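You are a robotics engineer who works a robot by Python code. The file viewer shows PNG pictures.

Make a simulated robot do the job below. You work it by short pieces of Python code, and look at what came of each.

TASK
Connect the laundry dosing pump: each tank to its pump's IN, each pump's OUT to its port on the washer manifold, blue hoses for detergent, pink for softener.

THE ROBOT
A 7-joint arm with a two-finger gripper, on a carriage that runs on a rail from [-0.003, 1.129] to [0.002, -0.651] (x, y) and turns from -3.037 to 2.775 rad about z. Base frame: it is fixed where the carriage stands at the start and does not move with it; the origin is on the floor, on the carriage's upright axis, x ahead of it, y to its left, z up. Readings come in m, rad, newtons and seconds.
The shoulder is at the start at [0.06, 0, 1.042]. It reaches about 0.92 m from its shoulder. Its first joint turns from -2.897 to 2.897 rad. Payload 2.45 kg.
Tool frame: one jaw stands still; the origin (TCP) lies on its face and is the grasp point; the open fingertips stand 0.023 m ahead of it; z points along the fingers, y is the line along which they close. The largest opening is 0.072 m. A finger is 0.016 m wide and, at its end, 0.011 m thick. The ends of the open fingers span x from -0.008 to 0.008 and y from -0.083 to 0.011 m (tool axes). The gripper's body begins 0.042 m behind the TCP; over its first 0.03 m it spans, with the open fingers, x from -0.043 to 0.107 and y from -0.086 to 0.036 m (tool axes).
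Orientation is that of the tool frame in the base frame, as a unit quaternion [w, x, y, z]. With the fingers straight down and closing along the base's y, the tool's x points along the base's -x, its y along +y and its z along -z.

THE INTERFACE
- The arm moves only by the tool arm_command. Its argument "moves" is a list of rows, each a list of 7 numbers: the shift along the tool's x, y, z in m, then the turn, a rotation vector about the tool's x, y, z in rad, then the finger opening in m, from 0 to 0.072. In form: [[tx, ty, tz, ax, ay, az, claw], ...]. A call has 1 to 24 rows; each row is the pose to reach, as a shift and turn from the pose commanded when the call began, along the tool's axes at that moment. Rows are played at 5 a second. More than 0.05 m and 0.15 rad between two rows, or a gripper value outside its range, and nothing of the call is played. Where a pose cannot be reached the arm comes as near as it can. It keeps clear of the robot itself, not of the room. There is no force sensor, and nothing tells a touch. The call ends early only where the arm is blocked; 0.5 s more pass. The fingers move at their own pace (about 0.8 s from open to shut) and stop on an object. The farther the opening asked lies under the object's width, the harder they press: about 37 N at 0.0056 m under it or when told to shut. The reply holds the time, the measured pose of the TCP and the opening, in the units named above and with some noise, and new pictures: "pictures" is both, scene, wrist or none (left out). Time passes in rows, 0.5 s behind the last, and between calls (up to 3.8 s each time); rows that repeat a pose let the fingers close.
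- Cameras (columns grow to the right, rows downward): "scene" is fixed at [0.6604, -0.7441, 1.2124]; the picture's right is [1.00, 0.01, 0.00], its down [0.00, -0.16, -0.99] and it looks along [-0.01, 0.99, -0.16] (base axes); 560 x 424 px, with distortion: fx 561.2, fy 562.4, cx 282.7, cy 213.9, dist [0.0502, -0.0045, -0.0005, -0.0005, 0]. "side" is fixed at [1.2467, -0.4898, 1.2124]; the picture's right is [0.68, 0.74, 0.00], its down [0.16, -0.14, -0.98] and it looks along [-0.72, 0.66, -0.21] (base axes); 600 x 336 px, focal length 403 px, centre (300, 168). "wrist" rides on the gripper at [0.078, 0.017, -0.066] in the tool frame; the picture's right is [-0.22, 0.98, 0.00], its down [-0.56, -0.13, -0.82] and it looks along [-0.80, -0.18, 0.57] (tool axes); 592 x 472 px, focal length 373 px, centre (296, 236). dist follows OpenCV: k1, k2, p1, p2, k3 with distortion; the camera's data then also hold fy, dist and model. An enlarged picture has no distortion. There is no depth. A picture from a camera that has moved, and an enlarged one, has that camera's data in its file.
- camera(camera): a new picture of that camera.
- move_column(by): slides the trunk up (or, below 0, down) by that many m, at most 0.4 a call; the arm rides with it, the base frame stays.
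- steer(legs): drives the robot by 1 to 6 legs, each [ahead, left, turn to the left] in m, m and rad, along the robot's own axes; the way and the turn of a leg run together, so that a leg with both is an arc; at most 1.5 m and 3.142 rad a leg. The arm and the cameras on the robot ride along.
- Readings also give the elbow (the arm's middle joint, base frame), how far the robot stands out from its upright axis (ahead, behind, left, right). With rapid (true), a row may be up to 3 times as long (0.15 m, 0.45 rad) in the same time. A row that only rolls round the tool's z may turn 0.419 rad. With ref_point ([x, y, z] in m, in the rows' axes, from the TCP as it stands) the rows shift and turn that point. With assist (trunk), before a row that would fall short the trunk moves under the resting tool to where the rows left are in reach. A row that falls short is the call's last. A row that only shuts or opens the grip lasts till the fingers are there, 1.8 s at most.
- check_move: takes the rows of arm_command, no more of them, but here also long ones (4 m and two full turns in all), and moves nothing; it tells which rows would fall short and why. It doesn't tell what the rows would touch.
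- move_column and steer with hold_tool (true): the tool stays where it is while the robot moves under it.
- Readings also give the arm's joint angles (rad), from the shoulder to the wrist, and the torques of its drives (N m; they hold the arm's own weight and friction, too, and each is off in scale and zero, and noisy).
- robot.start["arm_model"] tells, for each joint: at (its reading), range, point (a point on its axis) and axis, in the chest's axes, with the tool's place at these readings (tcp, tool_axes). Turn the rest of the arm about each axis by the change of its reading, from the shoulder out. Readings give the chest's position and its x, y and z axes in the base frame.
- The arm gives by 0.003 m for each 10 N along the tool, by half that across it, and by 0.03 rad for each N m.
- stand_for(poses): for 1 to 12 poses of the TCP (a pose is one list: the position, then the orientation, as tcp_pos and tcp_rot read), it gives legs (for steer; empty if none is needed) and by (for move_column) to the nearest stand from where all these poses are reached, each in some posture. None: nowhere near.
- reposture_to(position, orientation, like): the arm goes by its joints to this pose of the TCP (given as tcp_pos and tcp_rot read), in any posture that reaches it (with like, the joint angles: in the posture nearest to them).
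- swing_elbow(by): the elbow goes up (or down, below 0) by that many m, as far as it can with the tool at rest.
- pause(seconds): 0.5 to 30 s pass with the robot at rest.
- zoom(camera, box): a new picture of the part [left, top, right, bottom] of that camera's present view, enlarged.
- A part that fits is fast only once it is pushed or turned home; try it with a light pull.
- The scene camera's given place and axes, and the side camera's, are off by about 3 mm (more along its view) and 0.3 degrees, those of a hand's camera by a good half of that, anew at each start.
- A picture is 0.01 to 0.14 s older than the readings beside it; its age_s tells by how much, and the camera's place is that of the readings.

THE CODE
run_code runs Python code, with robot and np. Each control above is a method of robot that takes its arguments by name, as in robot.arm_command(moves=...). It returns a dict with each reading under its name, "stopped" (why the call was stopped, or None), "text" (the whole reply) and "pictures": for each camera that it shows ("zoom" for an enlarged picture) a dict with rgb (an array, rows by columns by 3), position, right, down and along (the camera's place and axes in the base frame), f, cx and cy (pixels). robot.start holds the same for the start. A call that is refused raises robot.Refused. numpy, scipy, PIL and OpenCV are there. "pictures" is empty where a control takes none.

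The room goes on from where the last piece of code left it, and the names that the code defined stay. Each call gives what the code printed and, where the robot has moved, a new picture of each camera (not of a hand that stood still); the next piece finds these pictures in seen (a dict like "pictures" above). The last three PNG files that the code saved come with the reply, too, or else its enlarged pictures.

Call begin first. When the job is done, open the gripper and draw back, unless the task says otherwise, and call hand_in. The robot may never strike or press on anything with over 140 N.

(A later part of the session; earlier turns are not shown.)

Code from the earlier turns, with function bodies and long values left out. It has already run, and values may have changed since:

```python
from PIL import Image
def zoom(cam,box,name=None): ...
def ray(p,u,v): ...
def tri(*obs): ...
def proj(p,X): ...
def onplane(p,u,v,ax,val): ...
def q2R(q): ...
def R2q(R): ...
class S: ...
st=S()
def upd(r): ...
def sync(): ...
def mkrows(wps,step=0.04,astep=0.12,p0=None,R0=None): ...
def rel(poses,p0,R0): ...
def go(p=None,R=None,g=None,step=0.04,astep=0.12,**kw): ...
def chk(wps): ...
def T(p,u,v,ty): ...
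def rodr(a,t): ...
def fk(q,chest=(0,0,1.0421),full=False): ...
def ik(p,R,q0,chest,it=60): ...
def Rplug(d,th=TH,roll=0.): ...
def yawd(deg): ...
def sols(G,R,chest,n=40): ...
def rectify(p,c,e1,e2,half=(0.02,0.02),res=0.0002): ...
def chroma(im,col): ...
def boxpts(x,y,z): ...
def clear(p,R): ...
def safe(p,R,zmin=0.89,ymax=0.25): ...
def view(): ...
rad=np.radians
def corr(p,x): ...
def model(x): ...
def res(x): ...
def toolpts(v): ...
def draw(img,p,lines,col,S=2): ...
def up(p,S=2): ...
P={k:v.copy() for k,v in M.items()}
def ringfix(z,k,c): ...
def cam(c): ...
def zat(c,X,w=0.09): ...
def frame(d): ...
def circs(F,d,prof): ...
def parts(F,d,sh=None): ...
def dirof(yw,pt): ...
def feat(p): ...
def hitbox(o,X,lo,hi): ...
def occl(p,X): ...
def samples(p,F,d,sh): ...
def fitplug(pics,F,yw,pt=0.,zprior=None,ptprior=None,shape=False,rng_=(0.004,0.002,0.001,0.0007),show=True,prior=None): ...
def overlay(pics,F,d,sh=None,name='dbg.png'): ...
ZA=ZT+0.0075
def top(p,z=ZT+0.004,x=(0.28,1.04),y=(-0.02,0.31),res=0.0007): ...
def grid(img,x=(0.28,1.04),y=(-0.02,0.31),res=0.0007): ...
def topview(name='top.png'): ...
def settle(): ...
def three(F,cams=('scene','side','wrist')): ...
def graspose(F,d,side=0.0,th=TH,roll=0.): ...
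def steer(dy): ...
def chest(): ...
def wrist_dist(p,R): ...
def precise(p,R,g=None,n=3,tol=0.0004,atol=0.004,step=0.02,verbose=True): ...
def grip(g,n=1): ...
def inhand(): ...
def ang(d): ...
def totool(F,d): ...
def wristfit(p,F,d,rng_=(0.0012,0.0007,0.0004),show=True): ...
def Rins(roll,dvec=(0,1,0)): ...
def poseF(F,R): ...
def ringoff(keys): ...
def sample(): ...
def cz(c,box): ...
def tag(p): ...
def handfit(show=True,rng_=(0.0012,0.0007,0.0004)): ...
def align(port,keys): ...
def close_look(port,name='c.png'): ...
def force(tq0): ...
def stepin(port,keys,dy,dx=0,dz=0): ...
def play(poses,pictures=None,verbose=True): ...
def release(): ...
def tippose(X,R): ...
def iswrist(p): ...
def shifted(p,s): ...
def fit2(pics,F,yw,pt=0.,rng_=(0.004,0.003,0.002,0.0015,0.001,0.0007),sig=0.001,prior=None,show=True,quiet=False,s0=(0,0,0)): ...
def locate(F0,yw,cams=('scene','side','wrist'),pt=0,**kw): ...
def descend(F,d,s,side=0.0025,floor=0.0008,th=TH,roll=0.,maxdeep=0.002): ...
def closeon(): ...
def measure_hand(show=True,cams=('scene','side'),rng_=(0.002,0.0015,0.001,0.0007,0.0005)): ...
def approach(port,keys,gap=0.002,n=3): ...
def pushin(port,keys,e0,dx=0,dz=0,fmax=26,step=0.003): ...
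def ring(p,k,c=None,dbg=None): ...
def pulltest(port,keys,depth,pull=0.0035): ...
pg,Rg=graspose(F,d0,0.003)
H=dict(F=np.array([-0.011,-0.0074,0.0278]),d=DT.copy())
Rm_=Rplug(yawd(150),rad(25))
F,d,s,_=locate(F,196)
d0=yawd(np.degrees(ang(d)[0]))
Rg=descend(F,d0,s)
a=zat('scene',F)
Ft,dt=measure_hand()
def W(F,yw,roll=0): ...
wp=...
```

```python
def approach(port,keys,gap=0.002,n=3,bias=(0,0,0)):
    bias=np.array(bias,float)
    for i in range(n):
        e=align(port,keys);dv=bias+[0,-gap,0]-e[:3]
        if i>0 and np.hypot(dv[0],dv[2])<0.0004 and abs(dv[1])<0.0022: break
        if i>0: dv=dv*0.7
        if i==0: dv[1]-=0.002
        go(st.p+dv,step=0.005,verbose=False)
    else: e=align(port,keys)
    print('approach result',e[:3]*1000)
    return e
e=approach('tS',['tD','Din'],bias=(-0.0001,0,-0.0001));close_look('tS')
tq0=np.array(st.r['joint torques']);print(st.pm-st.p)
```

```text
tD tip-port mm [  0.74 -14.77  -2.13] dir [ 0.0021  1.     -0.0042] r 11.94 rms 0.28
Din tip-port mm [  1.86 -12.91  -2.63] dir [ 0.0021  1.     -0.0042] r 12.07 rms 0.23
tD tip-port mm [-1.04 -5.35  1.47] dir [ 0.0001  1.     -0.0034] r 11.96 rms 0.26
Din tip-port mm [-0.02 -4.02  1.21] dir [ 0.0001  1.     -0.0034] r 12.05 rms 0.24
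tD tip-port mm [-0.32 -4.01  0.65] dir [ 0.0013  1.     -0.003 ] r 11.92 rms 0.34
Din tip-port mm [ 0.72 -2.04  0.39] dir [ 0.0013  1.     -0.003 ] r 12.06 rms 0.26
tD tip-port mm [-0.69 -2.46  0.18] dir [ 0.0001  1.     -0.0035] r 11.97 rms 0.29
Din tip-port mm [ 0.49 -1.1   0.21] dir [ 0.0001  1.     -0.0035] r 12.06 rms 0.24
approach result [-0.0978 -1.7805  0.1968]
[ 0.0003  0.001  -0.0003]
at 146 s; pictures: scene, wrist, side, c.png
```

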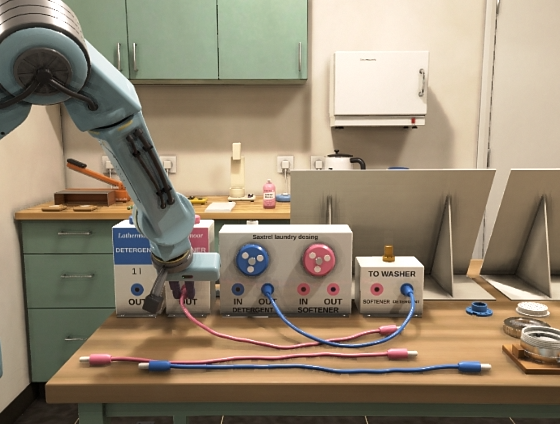

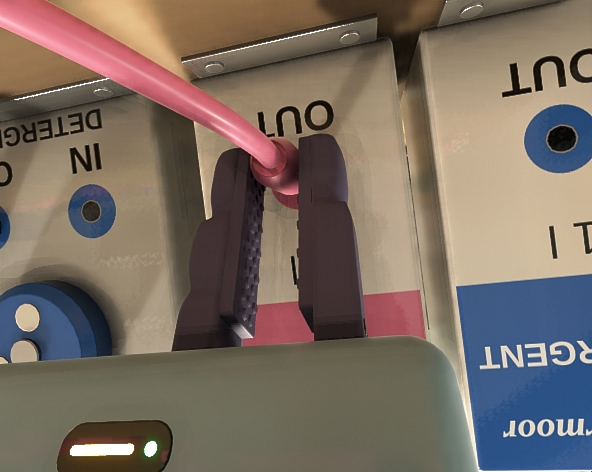

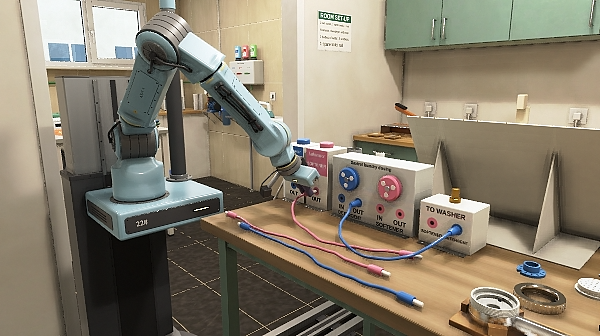

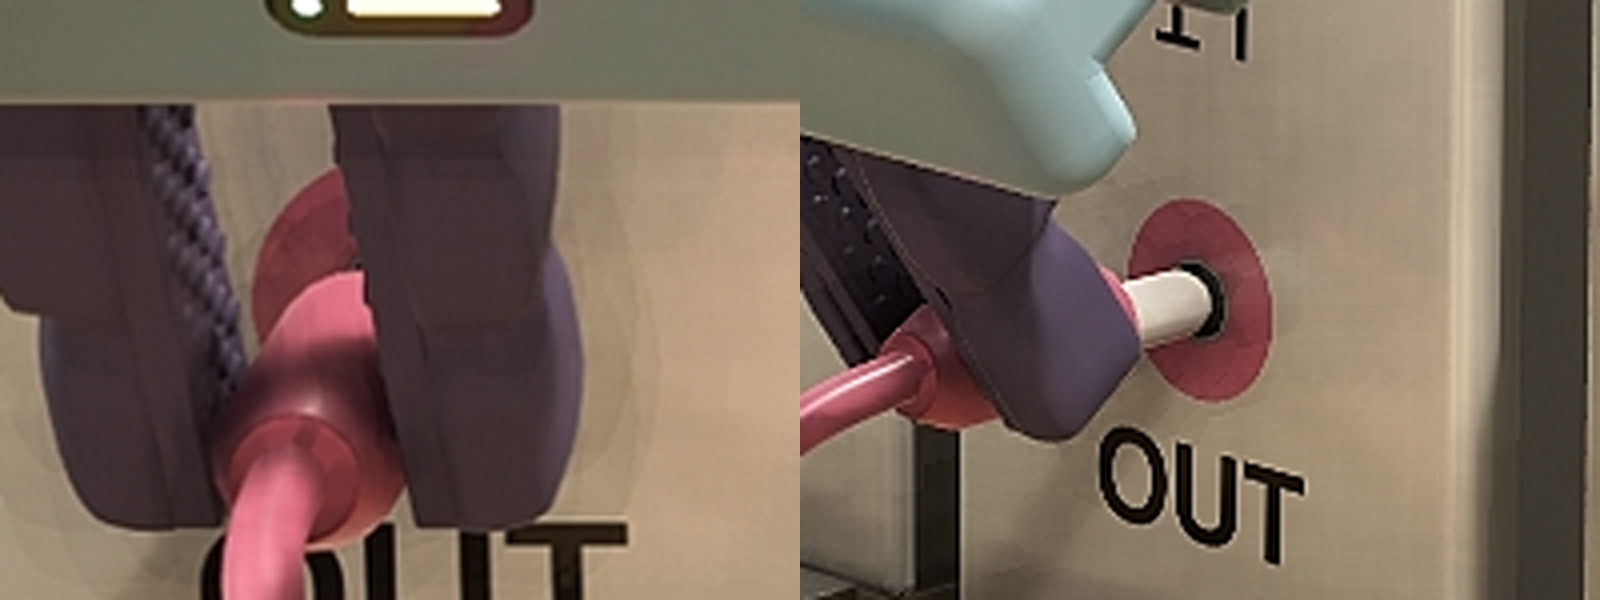

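```python
e=pushin('tS',['tD','Din'],e)
close_look('tS')
```

```text
dy 0.003 read-cmd [0.5 0.9 0. ] F [-0.8 -2.1  2.3] dtq [ 0.86 -0.45  0.18  0.31  0.01 -0.03  0.05] w 0.0131
tD tip-port mm [0.02 0.05 0.04] dir [ 0.0023  1.     -0.0051] r 11.9 rms 0.29
Din tip-port mm [1.19 1.68 0.02] dir [ 0.0023  1.     -0.0051] r 12.02 rms 0.25
dy 0.003 read-cmd [-0.5  0.4 -0.5] F [0.4 0.1 2.4] dtq [-0.01 -1.13  0.57 -0.77  0.01 -0.2  -0.1 ] w 0.0131
tD tip-port mm [-0.71  2.4   0.22] dir [-0.0009  1.     -0.0049] r 11.92 rms 0.25
Din tip-port mm [ 0.3   3.6  -0.19] dir [-0.0009  1.     -0.0049] r 12.01 rms 0.19
dy 0.003 read-cmd [ 0.1 -0.5 -2.1] F [ 2.1  3.1 -0. ] dtq [-0.51 -0.66  0.57 -1.1   0.09 -0.69  0.04] w 0.0131
tD tip-port mm [-0.69  4.36  0.17] dir [-0.0031  1.     -0.0069] r 11.99 rms 0.24
Din tip-port mm [ 0.55  5.56 -0.19] dir [-0.0031  1.     -0.0069] r 12.08 rms 0.22
dy 0.003 read-cmd [ 0.2 -0.  -0.6] F [2.6 3.2 1.5] dtq [-0.65 -1.15  1.01 -1.99  0.11 -0.66  0.1 ] w 0.0131
tD tip-port mm [-0.76  8.33  0.07] dir [-0.0001  1.     -0.0084] r 11.93 rms 0.26
Din tip-port mm [ 0.6   9.95 -0.18] dir [-0.0001  1.     -0.0084] r 12.06 rms 0.25
dy 0.003 read-cmd [-0.2 -1.3 -0.5] F [2.  6.8 0.5] dtq [-2.4  -0.77  2.13 -1.89  0.17 -0.79  0.05] w 0.0131
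tD no ring None
Din tip-port mm [ 0.34 10.39 -0.21] dir [ 0.0026  1.     -0.0072] r 12.02 rms 0.22
dy 0.003 read-cmd [-0.8 -3.7 -0.7] F [1.8 9.6 2. ] dtq [-3.35 -0.52  3.85 -2.42  0.23 -1.13 -0.04] w 0.0131
tD no ring None
Din tip-port mm [ 0.34 11.68 -0.15] dir [ 0.0039  0.9999 -0.0122] r 12.02 rms 0.23
dy 0.003 read-cmd [-0.5 -2.  -1.1] F [0.8 7.8 1.5] dtq [-2.73  0.54  3.47 -1.68  0.12 -0.79 -0.13] w 0.0131
tD no ring None
Din tip-port mm [ 0.41 15.81 -0.12] dir [ 0.0038  0.9999 -0.0103] r 12.04 rms 0.24
dy 0.003 read-cmd [-0.5 -5.  -1.1] F [ 1.8 12.8  1.2] dtq [-4.83 -0.45  4.75 -2.7   0.32 -1.3  -0.01] w 0.0131
tD no ring None
Din tip-port mm [ 0.41 15.81 -0.11] dir [ 0.004   0.9999 -0.0114] r 12.04 rms 0.25
dy 0.003 read-cmd [-0.5 -7.9 -1. ] F [ 2.8 19.7  0.7] dtq [-7.32 -0.21  6.95 -3.9   0.46 -1.95  0.06] w 0.0131
tD no ring None
Din tip-port mm [ 0.49 15.95 -0.25] dir [ 0.0053  0.9999 -0.0145] r 12.05 rms 0.26
SEATED
[[ 0.8641 -2.0523  0.3555]
 [ 3.004   0.0627  1.2156]
 [ 4.9599  3.0557  2.2597]
 [ 9.1375  3.1865  1.082 ]
 [10.3912  6.8217  2.8283]
 [11.6786  9.5689  4.541 ]
 [15.8066  7.7642  3.4129]
 [15.8089 12.8341  6.4107]
 [15.9461 19.6764  9.2734]]
at 152 s; pictures: scene, wrist, side, c.png
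```

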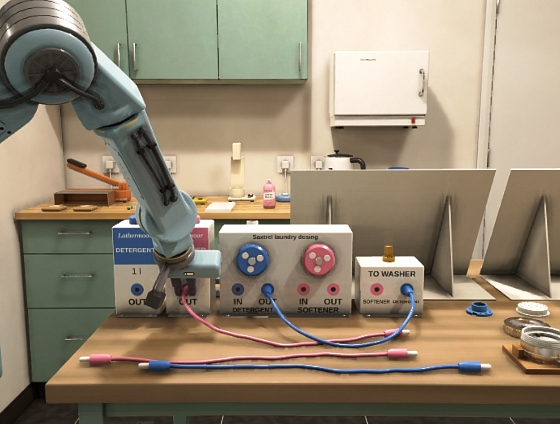

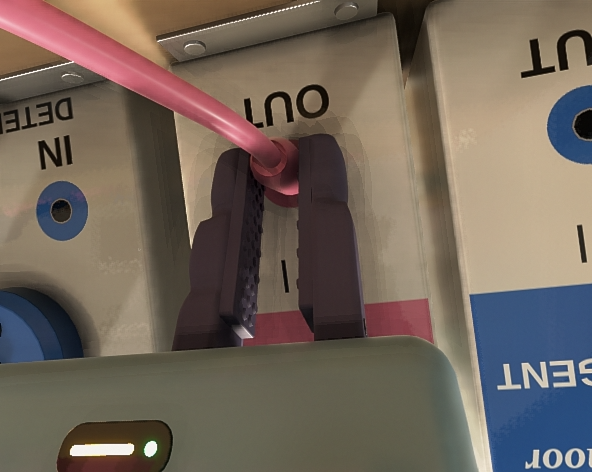

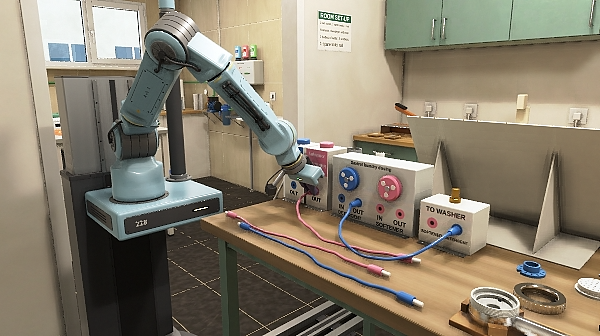

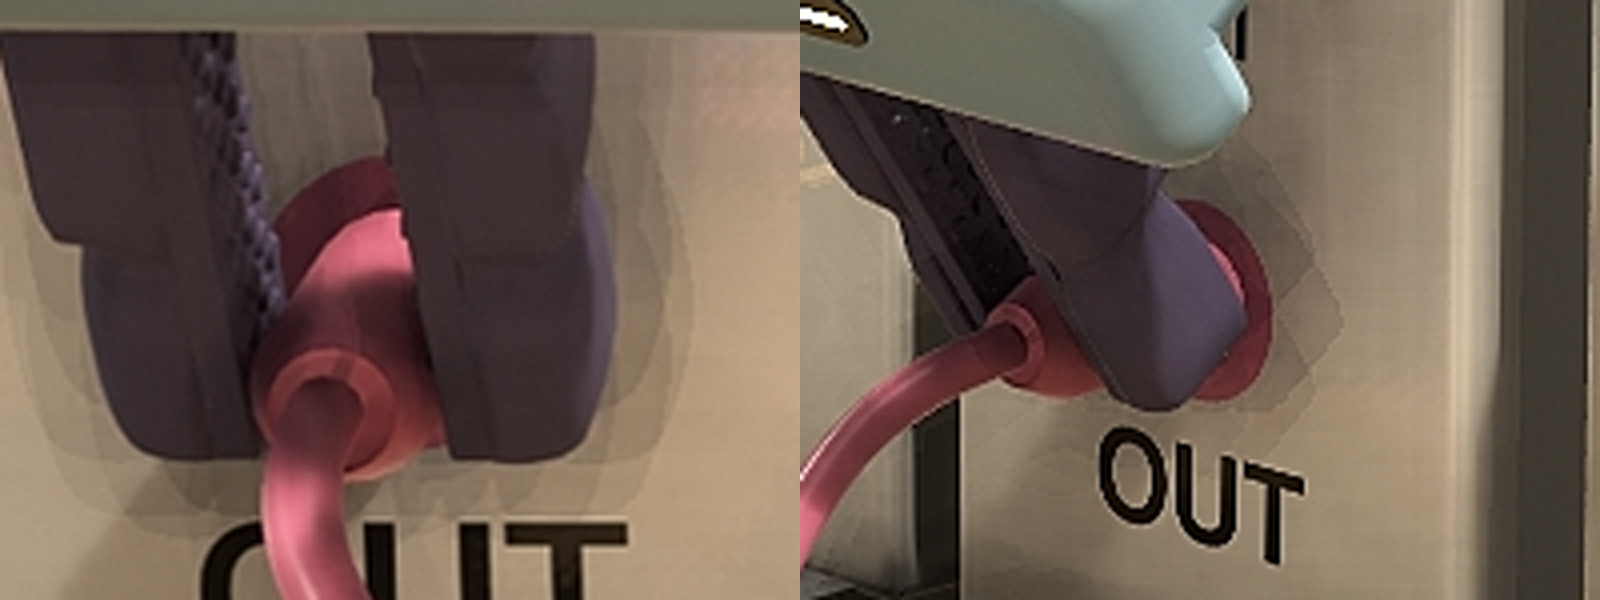

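```python
ok=pulltest('tS',['Din'],st.depth-0.0005,0.003)
if ok:
    release()
    go([0.58,0.05,1.10],Rplug(yawd(70),rad(10),0))
    close_look('tS');topview()
```

```text
dy -0.009773438265706758 read-cmd [-0.4  1.7 -1.3] F [-0.7 -1.1  3.4] dtq [ 0.62 -0.41  1.03 -0.01 -0.1  -0.21 -0.03] w 0.0131
Din tip-port mm [ 0.65 16.16 -0.23] dir [ 0.0016  1.     -0.0067] r 12.09 rms 0.21
dy -0.003 read-cmd [-0.3  4.6 -1.5] F [-1.8 -8.6  3.3] dtq [ 3.35 -0.61 -1.65  1.47 -0.18  0.48 -0.02] w 0.0131
Din tip-port mm [ 0.25 15.62  0.  ] dir [-0.0019  1.     -0.0004] r 12.01 rms 0.21
dy 0.0035 read-cmd [-0.4  1.1 -1.5] F [-0.2  0.9 -2. ] dtq [-0.37  0.92 -0.22  0.41  0.04  0.09 -0.03] w 0.0131
Din tip-port mm [ 0.28 15.67 -0.01] dir [-0.0004  1.     -0.0008] r 12.02 rms 0.22
PULL moved mm -0.5401950015606061
width 0.0272 tcp [0.462  0.2577 0.9251]
at [0.4581 0.2108 1.0099] err [-0.0019  0.0011 -0.0016] [-0.0003  0.      0.    ] w 0.0272 q [ 0.405  0.726  1.094  2.079 -0.328  0.424 -1.026] elbow [0.333, -0.1324, 1.3429]
at [0.5785 0.0501 1.0992] err [-0.0015  0.0001 -0.0008] [-0.0005  0.0006  0.0011] w 0.0272 q [ 0.38   0.555  0.784  1.625 -0.613  1.187 -1.103] elbow [0.2899, -0.114, 1.3803]
at 158 s; pictures: scene, wrist, side, c.png, top.png
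```

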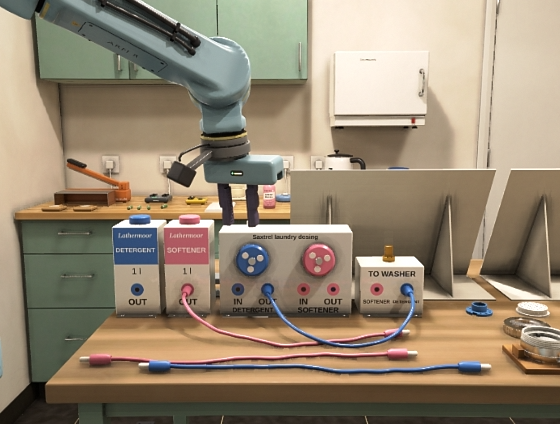

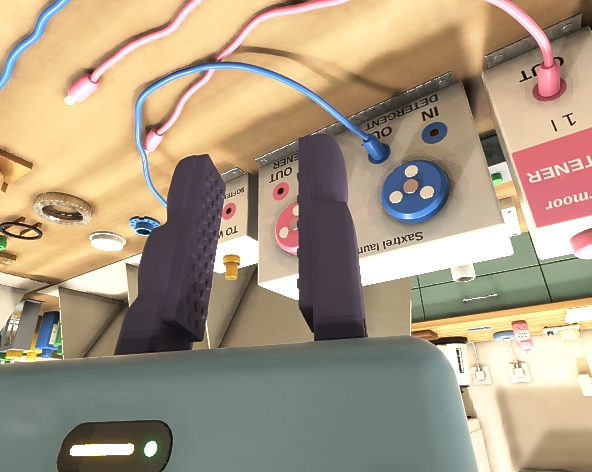

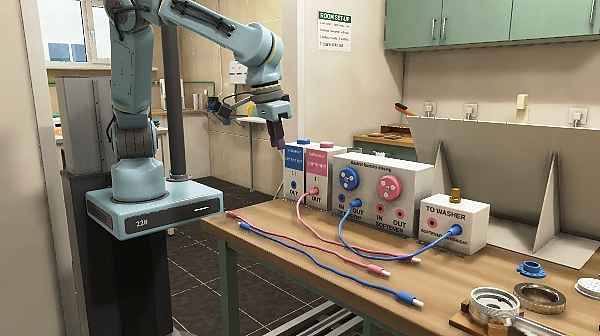

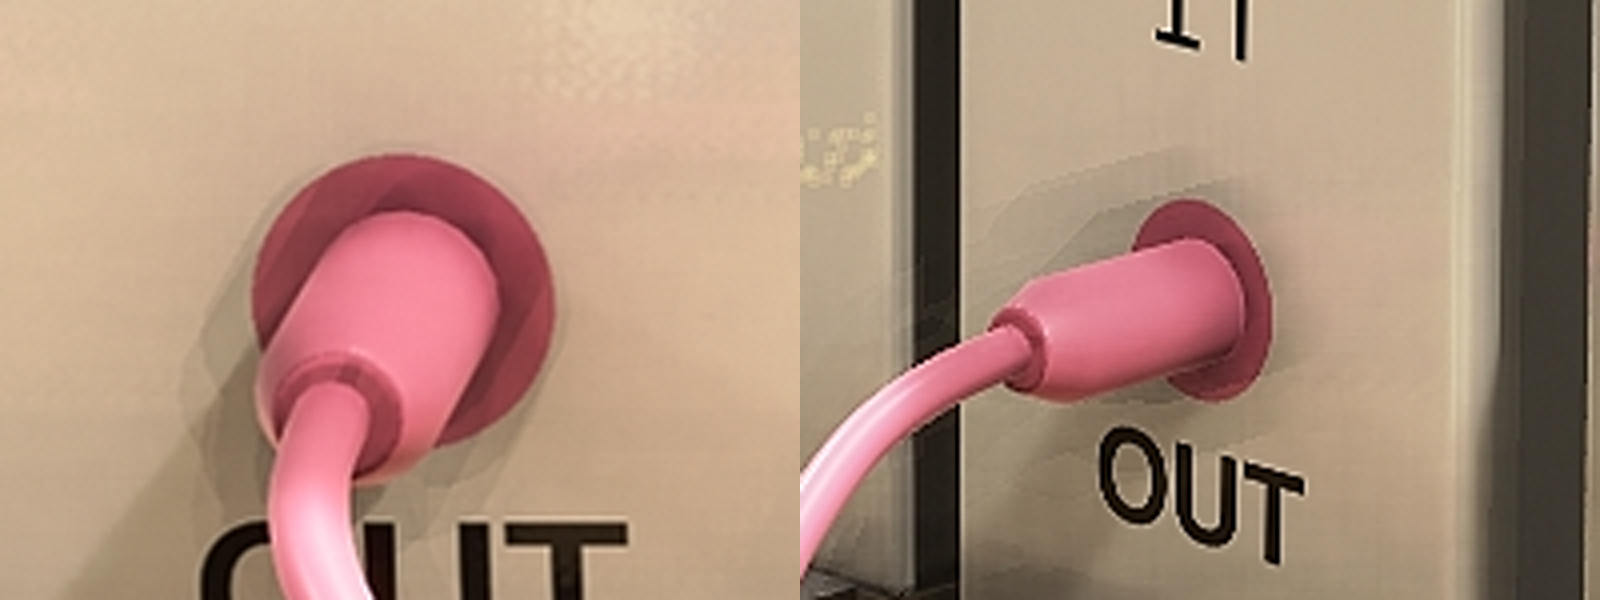

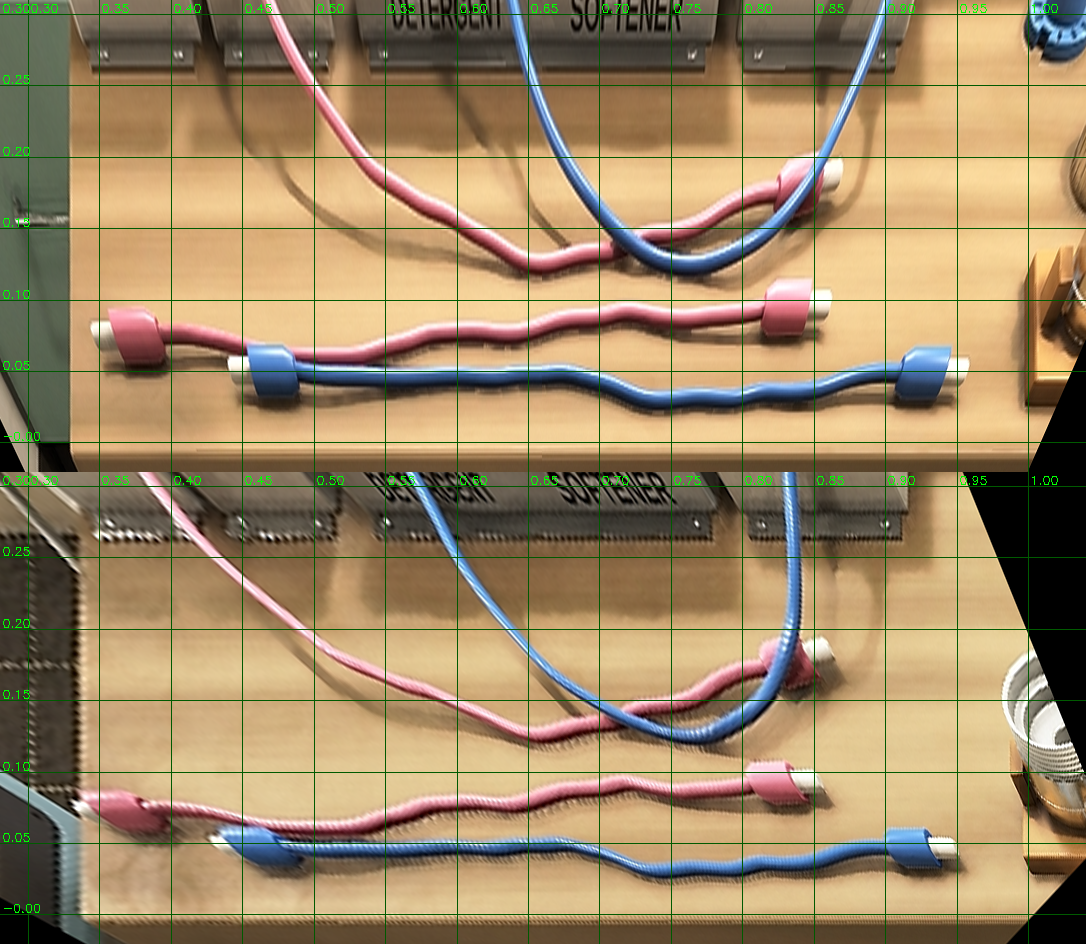

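```python
def vox(col,box,pics,res=0.0015):
    xs,ys,zs=[np.arange(a,b,res) for a,b in box]
    G=np.stack(np.meshgrid(xs,ys,zs,indexing='ij'),-1).reshape(-1,3);ok=np.ones(len(G),bool)
    for p in pics:
        im=p['rgb'].astype(float)+5;s_=im.sum(2)
        m=((im[...,2]-im[...,0])/s_>0.08) if col=='b' else (((im[...,0]-im[...,1])/s_>0.10)&((im[...,2]-im[...,1])/s_>-0.025))
        uv=np.floor(proj(p,G)).astype(int);ins=(uv[:,0]>=0)&(uv[:,0]<m.shape[1])&(uv[:,1]>=0)&(uv[:,1]<m.shape[0])
        v=np.zeros(len(G),bool);v[ins]=m[uv[ins,1],uv[ins,0]];ok&=v
    return G[ok]
pa=zat('scene',[0.77,0.18,0.88],0.32);pb=zat('side',[0.77,0.18,0.88],0.36)
V=vox('b',[(0.60,0.92),(0.09,0.26),(0.86,0.925)],[pa,pb])
for x in np.arange(0.62,0.90,0.015):
    s_=V[np.abs(V[:,0]-x)<0.001]
    if len(s_): print(round(x,3),np.median(s_,0),len(s_))
F,d,s,_=locate([0.853,0.18,ZA],12,('scene','side'))
```

```text
0.62 [0.621  0.255  0.9125] 98
0.635 [0.6345 0.2355 0.902 ] 148
0.65 [0.6495 0.1935 0.89  ] 75
0.665 [0.6652 0.1695 0.8825] 44
0.68 [0.6795 0.153  0.878 ] 38
0.695 [0.696  0.141  0.8735] 51
0.71 [0.711  0.1365 0.869 ] 55
0.725 [0.726 0.132 0.866] 75
0.74 [0.741  0.129  0.8645] 73
0.755 [0.7552 0.126  0.863 ] 60
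0.77 [0.771  0.1215 0.8652] 86
0.785 [0.786  0.1185 0.869 ] 154
0.8 [0.801  0.1215 0.8705] 220
0.815 [0.8145 0.129  0.872 ] 240
0.83 [0.8295 0.144  0.872 ] 132
0.845 [0.8445 0.159  0.8765] 103
0.86 [0.8595 0.177  0.8855] 75
0.875 [0.876  0.2003 0.899 ] 124
F [0.8507 0.1735 0.868 ] yaw 17.6 pitch 0.4 wrist shift [0. 0. 0.] n [101, 117] cost 0.73
at 158 s; pictures: dbg.png
```

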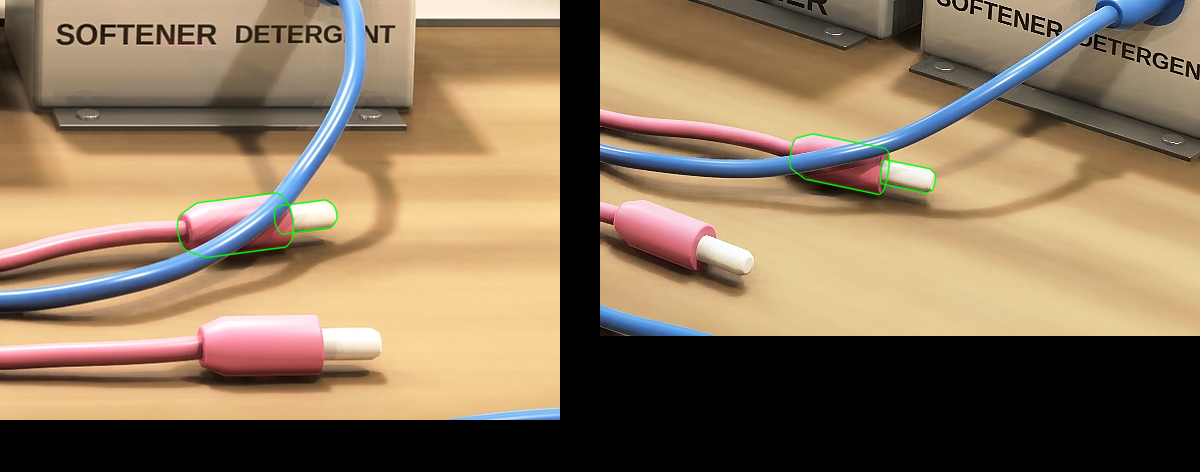

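```python
go([0.62,-0.06,1.08],Rplug(yawd(30),rad(15)),0.0)
steer(0.195)
Rs=Rplug(yawd(17),rad(20))
ps=tippose([0.803,0.1425,0.8648],Rs);print(clear(ps,Rs),wrist_dist(ps,Rs))
chk([(ps+[0,0,0.05],Rs,0),(ps,Rs,0),(ps+[-0.016,0.052,0],Rs,0)])
go(ps+[0,0,0.07],Rs);go(ps+[0,0,0.02],step=0.015)
a=zat('scene',[0.81,0.15,0.87]);b=zat('side',[0.81,0.15,0.87])
```

```text
at [ 0.6178 -0.0593  1.0779] err [-0.0022  0.0007 -0.0021] [-0.0009 -0.002  -0.0016] w 0.0002 q [ 0.45   0.541  0.579  1.641 -0.475  0.942 -0.607] elbow [0.2811, -0.1377, 1.3826]
clock: 161.7
tcp_pos: [0.6195, 0.1356, 1.0786]
tcp_rot: [0.127, -0.256, 0.958, 0.033]
width: 0.0002
joint angles: [0.449, 0.541, 0.579, 1.641, -0.476, 0.942, -0.607]
joint torques: [1.81, -18.03, 2.77, -6.11, -0.06, -0.36, -0.2]
elbow: [0.2841, 0.0561, 1.3829]
trunk travel left (down, up): [-0.533, 0.057]
robot x, y, heading: [0.0035, 0.1426, 0.001]
stands out: [0.667, 0.228, 1.199, 1.002]
chest position: [-0.0003, 0.1409, 1.0502]
chest axes: [[1.0, -0.0002, 0.0], [0.0002, 1.0, 0.0], [0.0, 0.0, 1.0]]
{'cam': (0.9073, 0.1474), 'black': (0.9472, 0.1682), 'blue': (0.9184, 0.1707), 'fing': (0.8621, 0.1552), 'wrist': (0.9744, 0.1846)} 0.6766780148243178
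every row is in reach
at [0.7945 0.1388 0.956 ] err [-0.001  -0.0014 -0.0004] [-0.0021 -0.0008  0.0045] w 0.0002 q [ 0.19   1.042  0.384  1.002 -0.55   0.946 -0.426] elbow [0.4236, 0.0866, 1.2243]
at [0.7947 0.14   0.9067] err [-0.0008 -0.0002  0.0003] [-0.0024 -0.0012  0.0067] w 0.0002 q [ 0.187  1.107  0.374  1.018 -0.539  0.852 -0.393] elbow [0.4349, 0.0801, 1.1976]
at 165 s; pictures: scene, wrist, side, 611_zoom.png, 613_zoom.png
```

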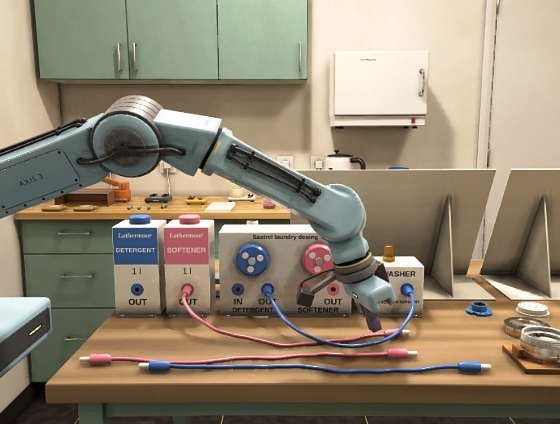

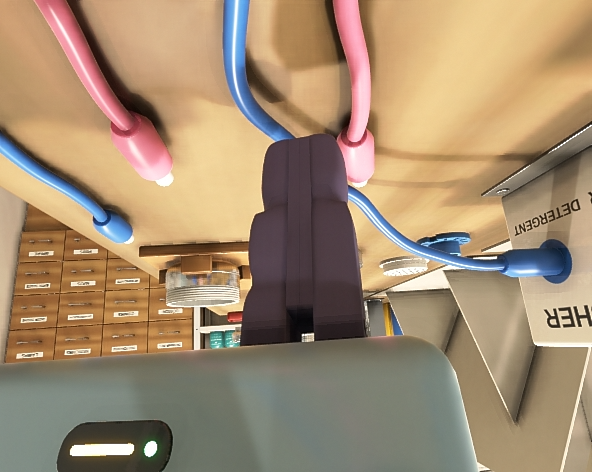

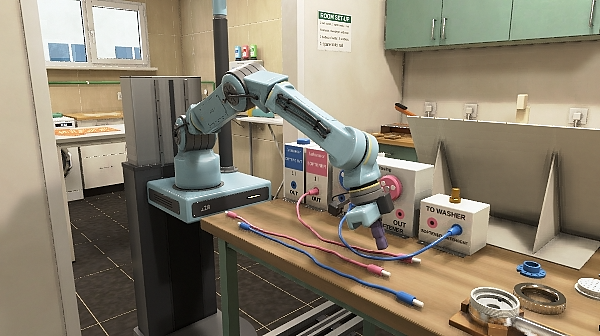

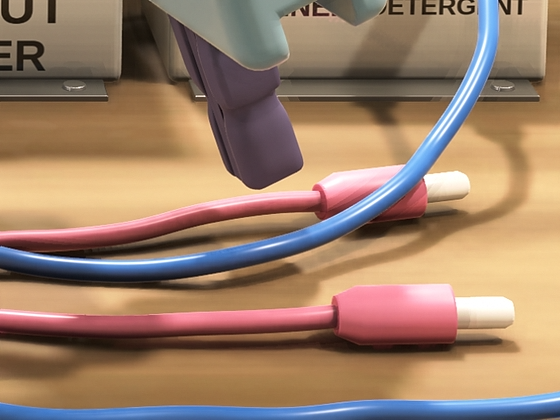

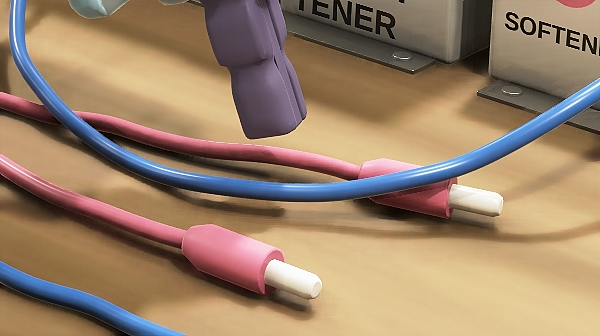

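```python
ps=ps+[-0.007,0.001,0]
go(ps+[0,0,0.018],verbose=False);go(ps,step=0.006)
a=cam('wrist');Image.fromarray(a['rgb']).save('z.png')
go(ps+[-0.016,0.054,0],step=0.008)
go(st.p+[0.002,-0.006,0],verbose=False)
go(st.p+[-0.01,-0.02,0.07],step=0.02)
topview()
```

```text
at [0.7879 0.1408 0.8872] err [-0.0006 -0.0004  0.0008] [-0.0024 -0.0012  0.0067] w 0.0002 q [ 0.19   1.112  0.365  1.072 -0.531  0.78  -0.358] elbow [0.4345, 0.0805, 1.1993]
at [0.7707 0.1949 0.8876] err [-0.0018 -0.0003  0.0012] [-0.0021 -0.0008  0.0045] w 0.0002 q [ 0.105  1.065  0.328  1.169 -0.518  0.709 -0.23 ] elbow [0.4321, 0.1124, 1.2151]
at [0.7627 0.1697 0.9569] err [-0.0018  0.0005  0.0005] [-0.0024 -0.0012  0.0067] w 0.0002 q [ 0.175  0.955  0.384  1.199 -0.546  0.817 -0.295] elbow [0.4104, 0.0953, 1.2586]
at 171 s; pictures: scene, wrist, side, z.png, top.png
```

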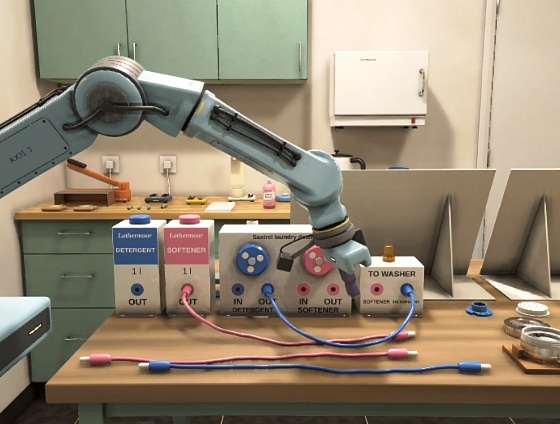

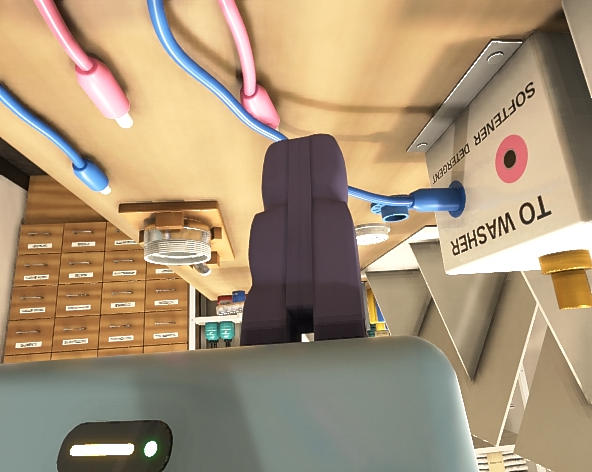

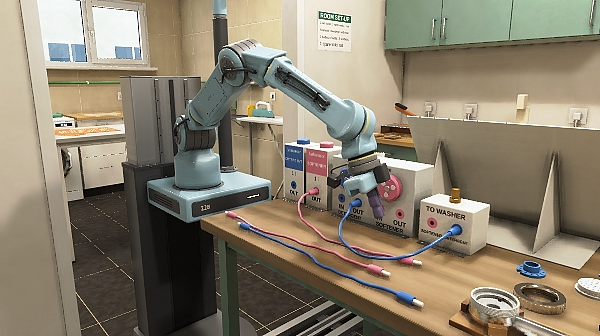

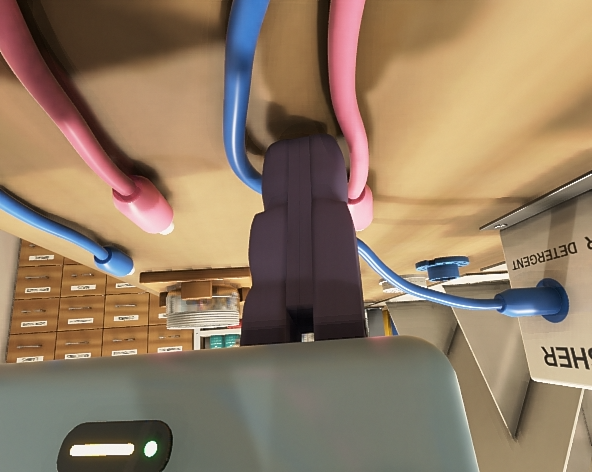

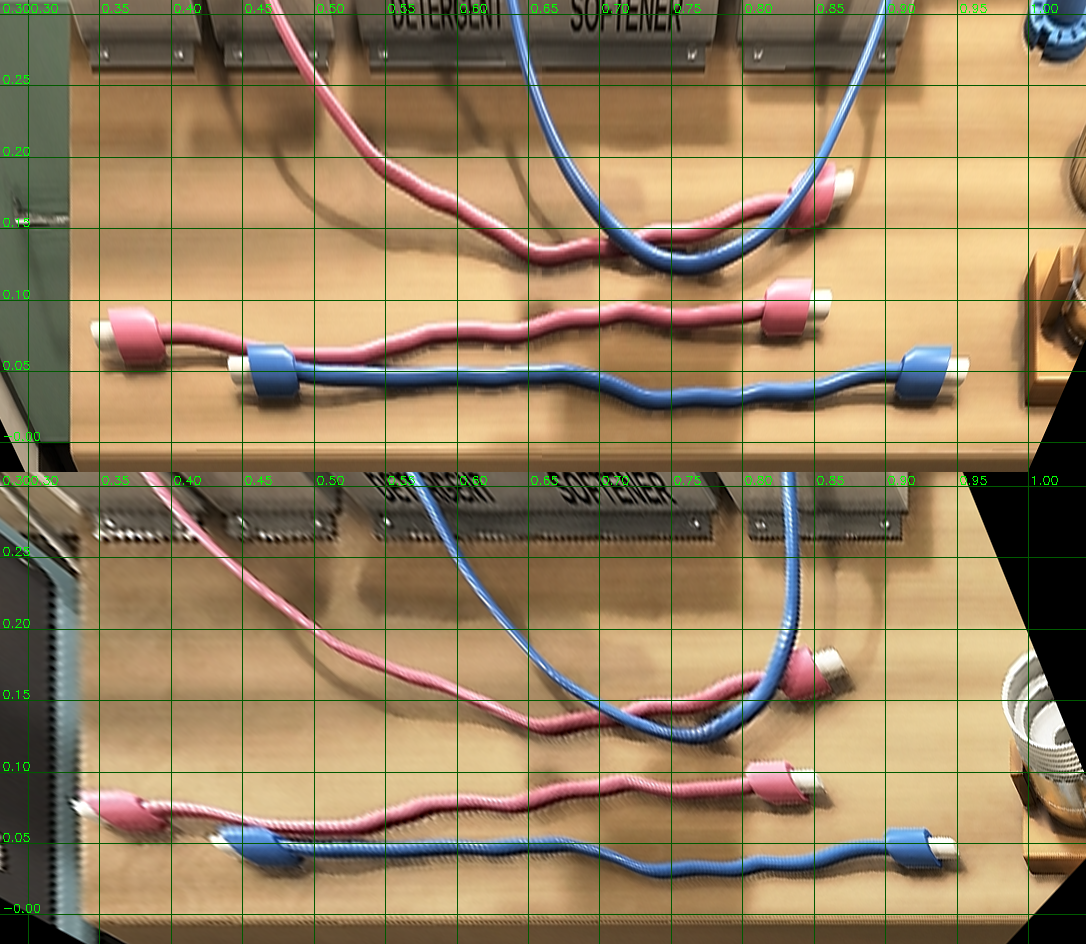

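```python
go([0.74,0.14,0.975],Rplug(yawd(14),rad(12)),0.024)
F,d,s,_=locate([0.859,0.166,ZA],14)
pa=zat('scene',[0.79,0.16,0.87],0.2);pb=zat('side',[0.79,0.16,0.87],0.24)
for col in 'pb':
    V=vox(col,[(0.72,0.88),(0.11,0.22),(0.86,0.90)],[pa,pb],0.001)
    for x in np.arange(0.76,0.88,0.01):
        s_=V[np.abs(V[:,0]-x)<0.0006]
        if len(s_): print(col,round(x,3),np.median(s_,0),len(s_))
```

```text
at [0.738  0.1403 0.9773] err [-0.002   0.0003  0.0023] [ 0.0024  0.0018 -0.0001] w 0.0241 q [ 0.192  0.911  0.351  1.189 -0.565  1.033 -0.358] elbow [0.4003, 0.0893, 1.2713]
F [0.8581 0.165  0.8681] yaw 18.9 pitch 0.7 wrist shift [0.3 0.8 0.2] n [103, 117, 16] cost 0.69
p 0.76 [0.76  0.143 0.865] 96
p 0.77 [0.77  0.141 0.866] 114
p 0.78 [0.78  0.136 0.87 ] 143
p 0.79 [0.79   0.1375 0.872 ] 174
p 0.8 [0.8   0.14  0.872] 189
p 0.81 [0.81  0.142 0.873] 159
p 0.82 [0.82  0.139 0.875] 57
p 0.83 [0.83   0.1775 0.8605] 8
p 0.84 [0.84   0.153  0.8675] 268
p 0.85 [0.85  0.154 0.871] 538
p 0.86 [0.86  0.159 0.868] 24
b 0.76 [0.76  0.124 0.865] 85
b 0.77 [0.77  0.123 0.865] 111
b 0.78 [0.78  0.125 0.866] 145
b 0.79 [0.79  0.126 0.867] 159
b 0.8 [0.8   0.129 0.868] 188
b 0.81 [0.81  0.131 0.87 ] 206
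b 0.82 [0.82  0.137 0.872] 201
b 0.83 [0.83  0.143 0.874] 134
b 0.84 [0.84  0.151 0.877] 112
b 0.85 [0.85  0.165 0.879] 105
b 0.86 [0.86  0.177 0.885] 85
b 0.87 [0.87  0.19  0.894] 103
at 172 s; pictures: scene, wrist, side, dbg.png
```

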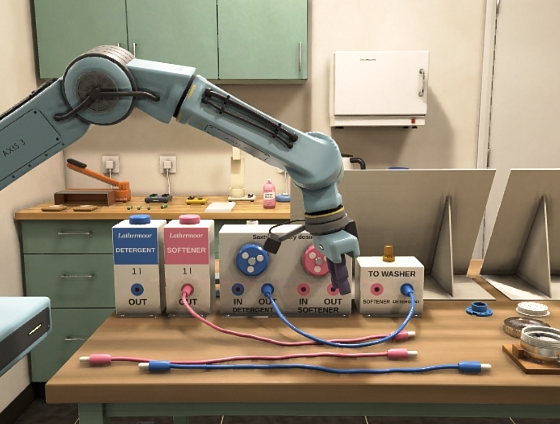

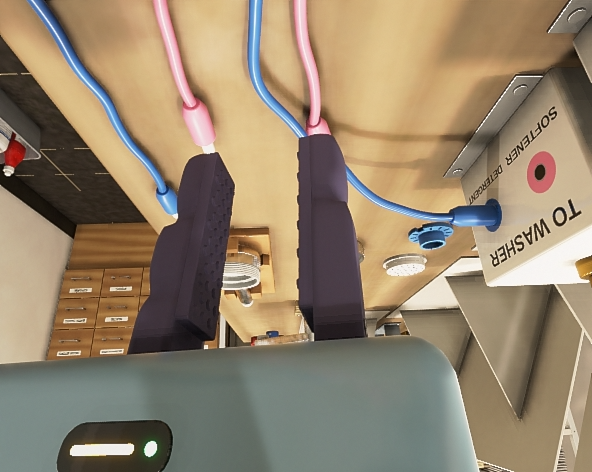

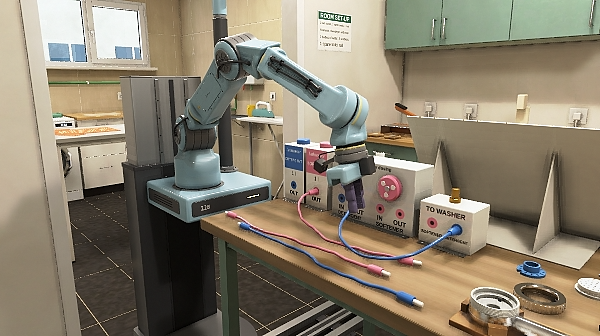

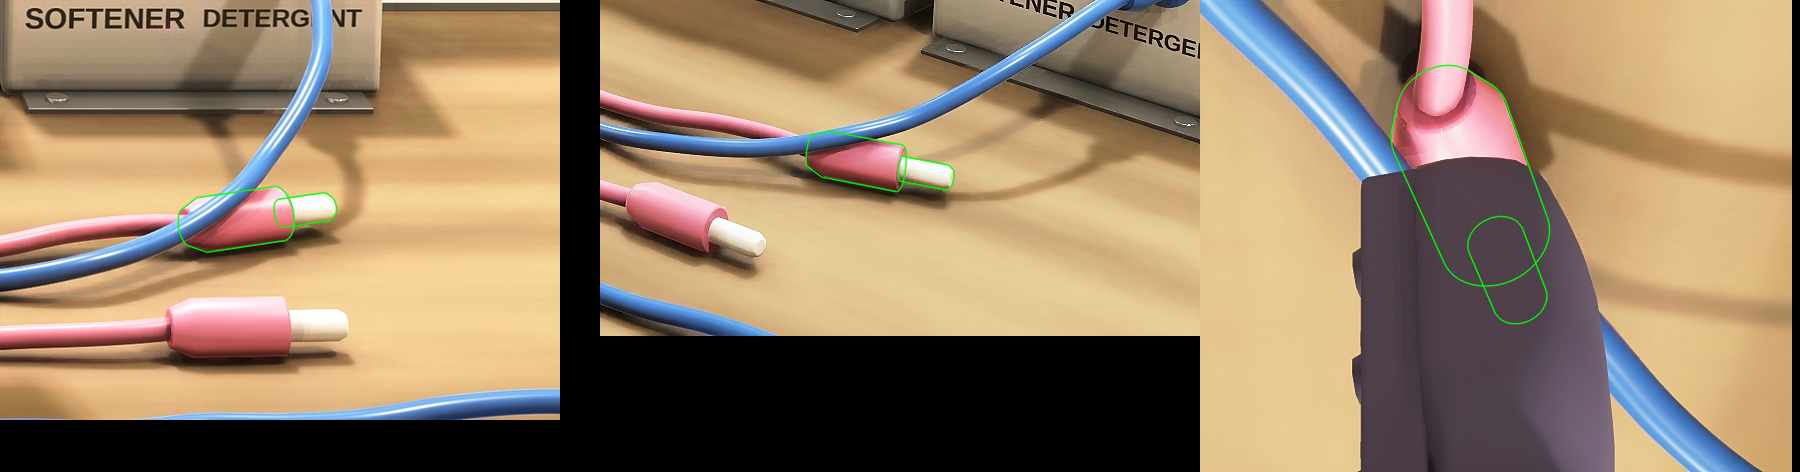

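```python
def cpose(X,yw,th,w=0.026):
    R=Rplug(yawd(yw),rad(th));return np.array(X)-R@np.array([0.008,-w/2,0.023]),R
p0_,R0_=cpose([0.795,0.158,0.8618],10,20)
go(p0_+[0,0,0.05],R0_,0.026);go(p0_+[0,0,0.02],step=0.01)
def foot(z,dz,w=None):
    pt,Rt,w_=z['tool'];w=w_ if w is None else w
    L=[]
    for ya,yb in((0,0.012),(-w,-w-0.012)):
        q=pt+np.array([[0.008,ya,0.023],[-0.008,ya,0.023],[-0.008,yb,0.023],[0.008,yb,0.023],[0.008,ya,0.023]])@Rt.T+[0,0,-dz];L.append(q)
    return L
z=cz('wrist',[130,0,430,239]);img=up(z);draw(img,z,foot(z,0.02),(0,255,0));draw(img,z,foot(z,0.015),(255,255,0));Image.fromarray(img).save('z.png')
```

```text
at [0.7907 0.1699 0.9365] err [-0.0017 -0.0008  0.0004] [-0.0023 -0.0042  0.0018] w 0.0263 q [ 0.113  1.042  0.316  1.051 -0.543  0.86  -0.199] elbow [0.4288, 0.1119, 1.2257]
at [0.7913 0.1702 0.9075] err [-0.0011 -0.0005  0.0014] [-0.0023 -0.0042  0.0018] w 0.0263 q [ 0.11   1.084  0.307  1.058 -0.538  0.803 -0.176] elbow [0.4355, 0.109, 1.2076]
at 174 s; pictures: scene, wrist, side, z.png
```

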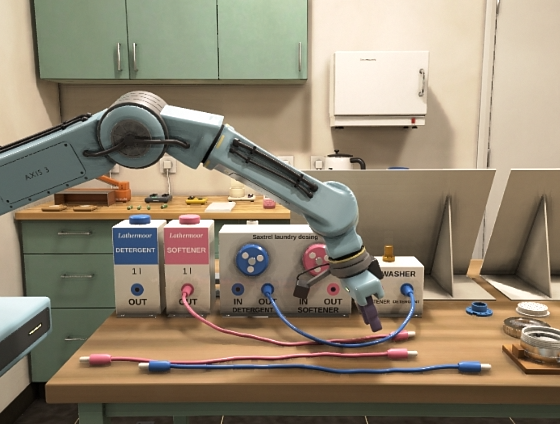

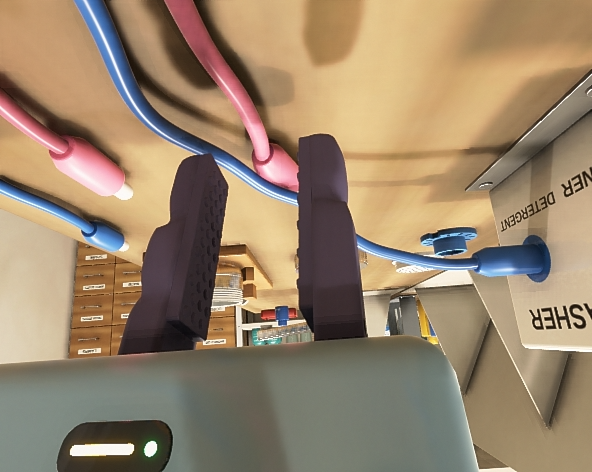

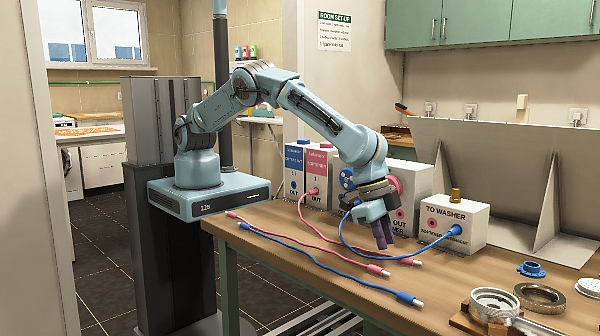

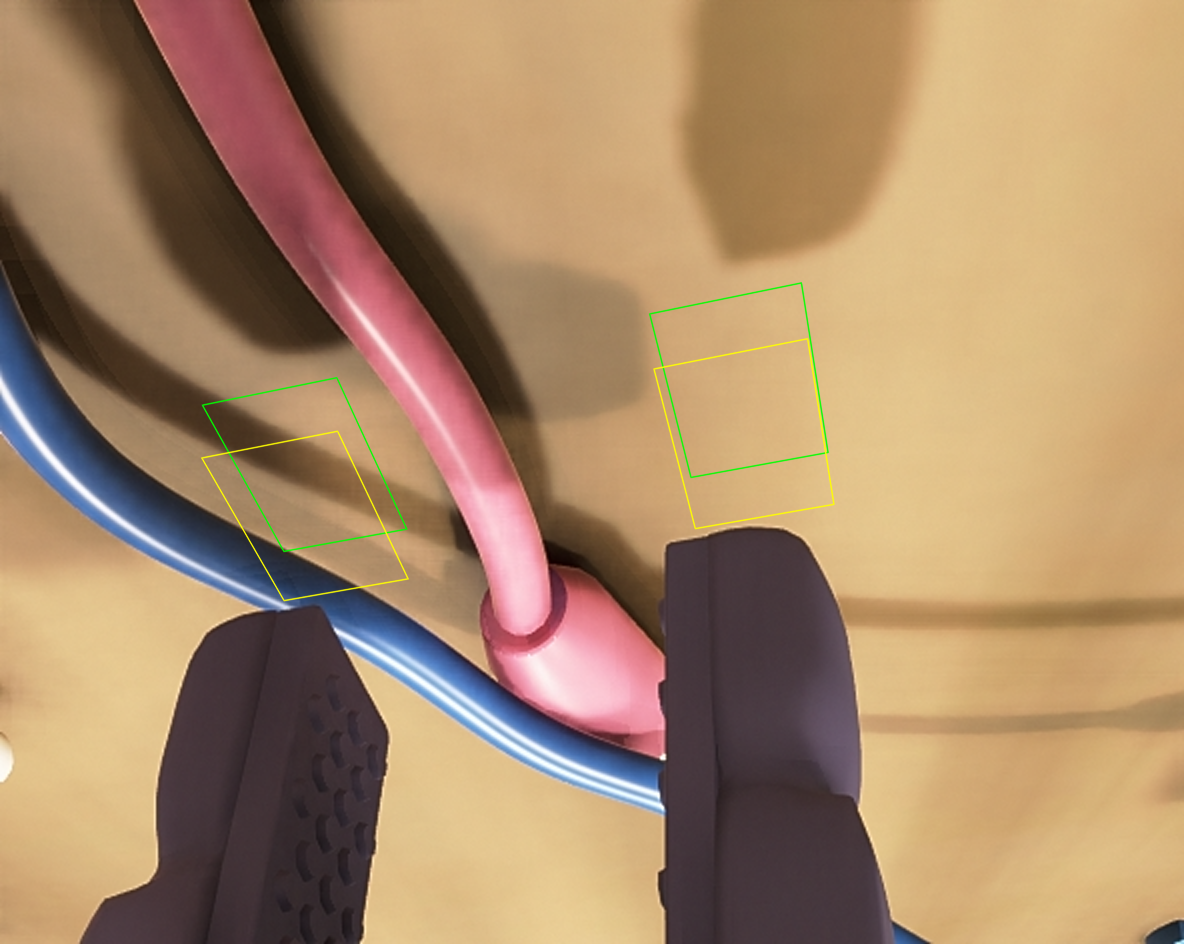

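```python
p0_,R0_=cpose([0.791,0.160,0.8615],10,20)
go(p0_+[0,0,0.016],verbose=False);go(p0_,step=0.006)
p1_,R1_=cpose([0.803,0.1575,0.8615],13,20);p2_,R2_=cpose([0.818,0.153,0.8615],17,20)
play(mkrows([(p1_,R1_,0.026),(p2_,R2_,0.026)],0.004))
F,d,s,_=locate(F,19,rng_=(0.003,0.002,0.0015,0.001,0.0007))
```

```text
at [0.7868 0.1722 0.8852] err [-0.0016 -0.0005 -0.0006] [-0.0023 -0.0042  0.0018] w 0.0263 q [ 0.106  1.101  0.298  1.087 -0.531  0.749 -0.147] elbow [0.4372, 0.1108, 1.2042]
at [0.8122 0.1636 0.8866] err [-0.0017 -0.0017  0.0008] [-0.0001 -0.0005  0.0048] w 0.0259 q [ 0.129  1.196  0.365  0.881 -0.557  0.899 -0.389] elbow [0.4464, 0.1054, 1.167]
F [0.8573 0.1701 0.8681] yaw 19.5 pitch -0.1 wrist shift [-0.  -0.  -0.2] n [73, 112, 15] cost 0.87
at 178 s; pictures: scene, wrist, side, dbg.png
```

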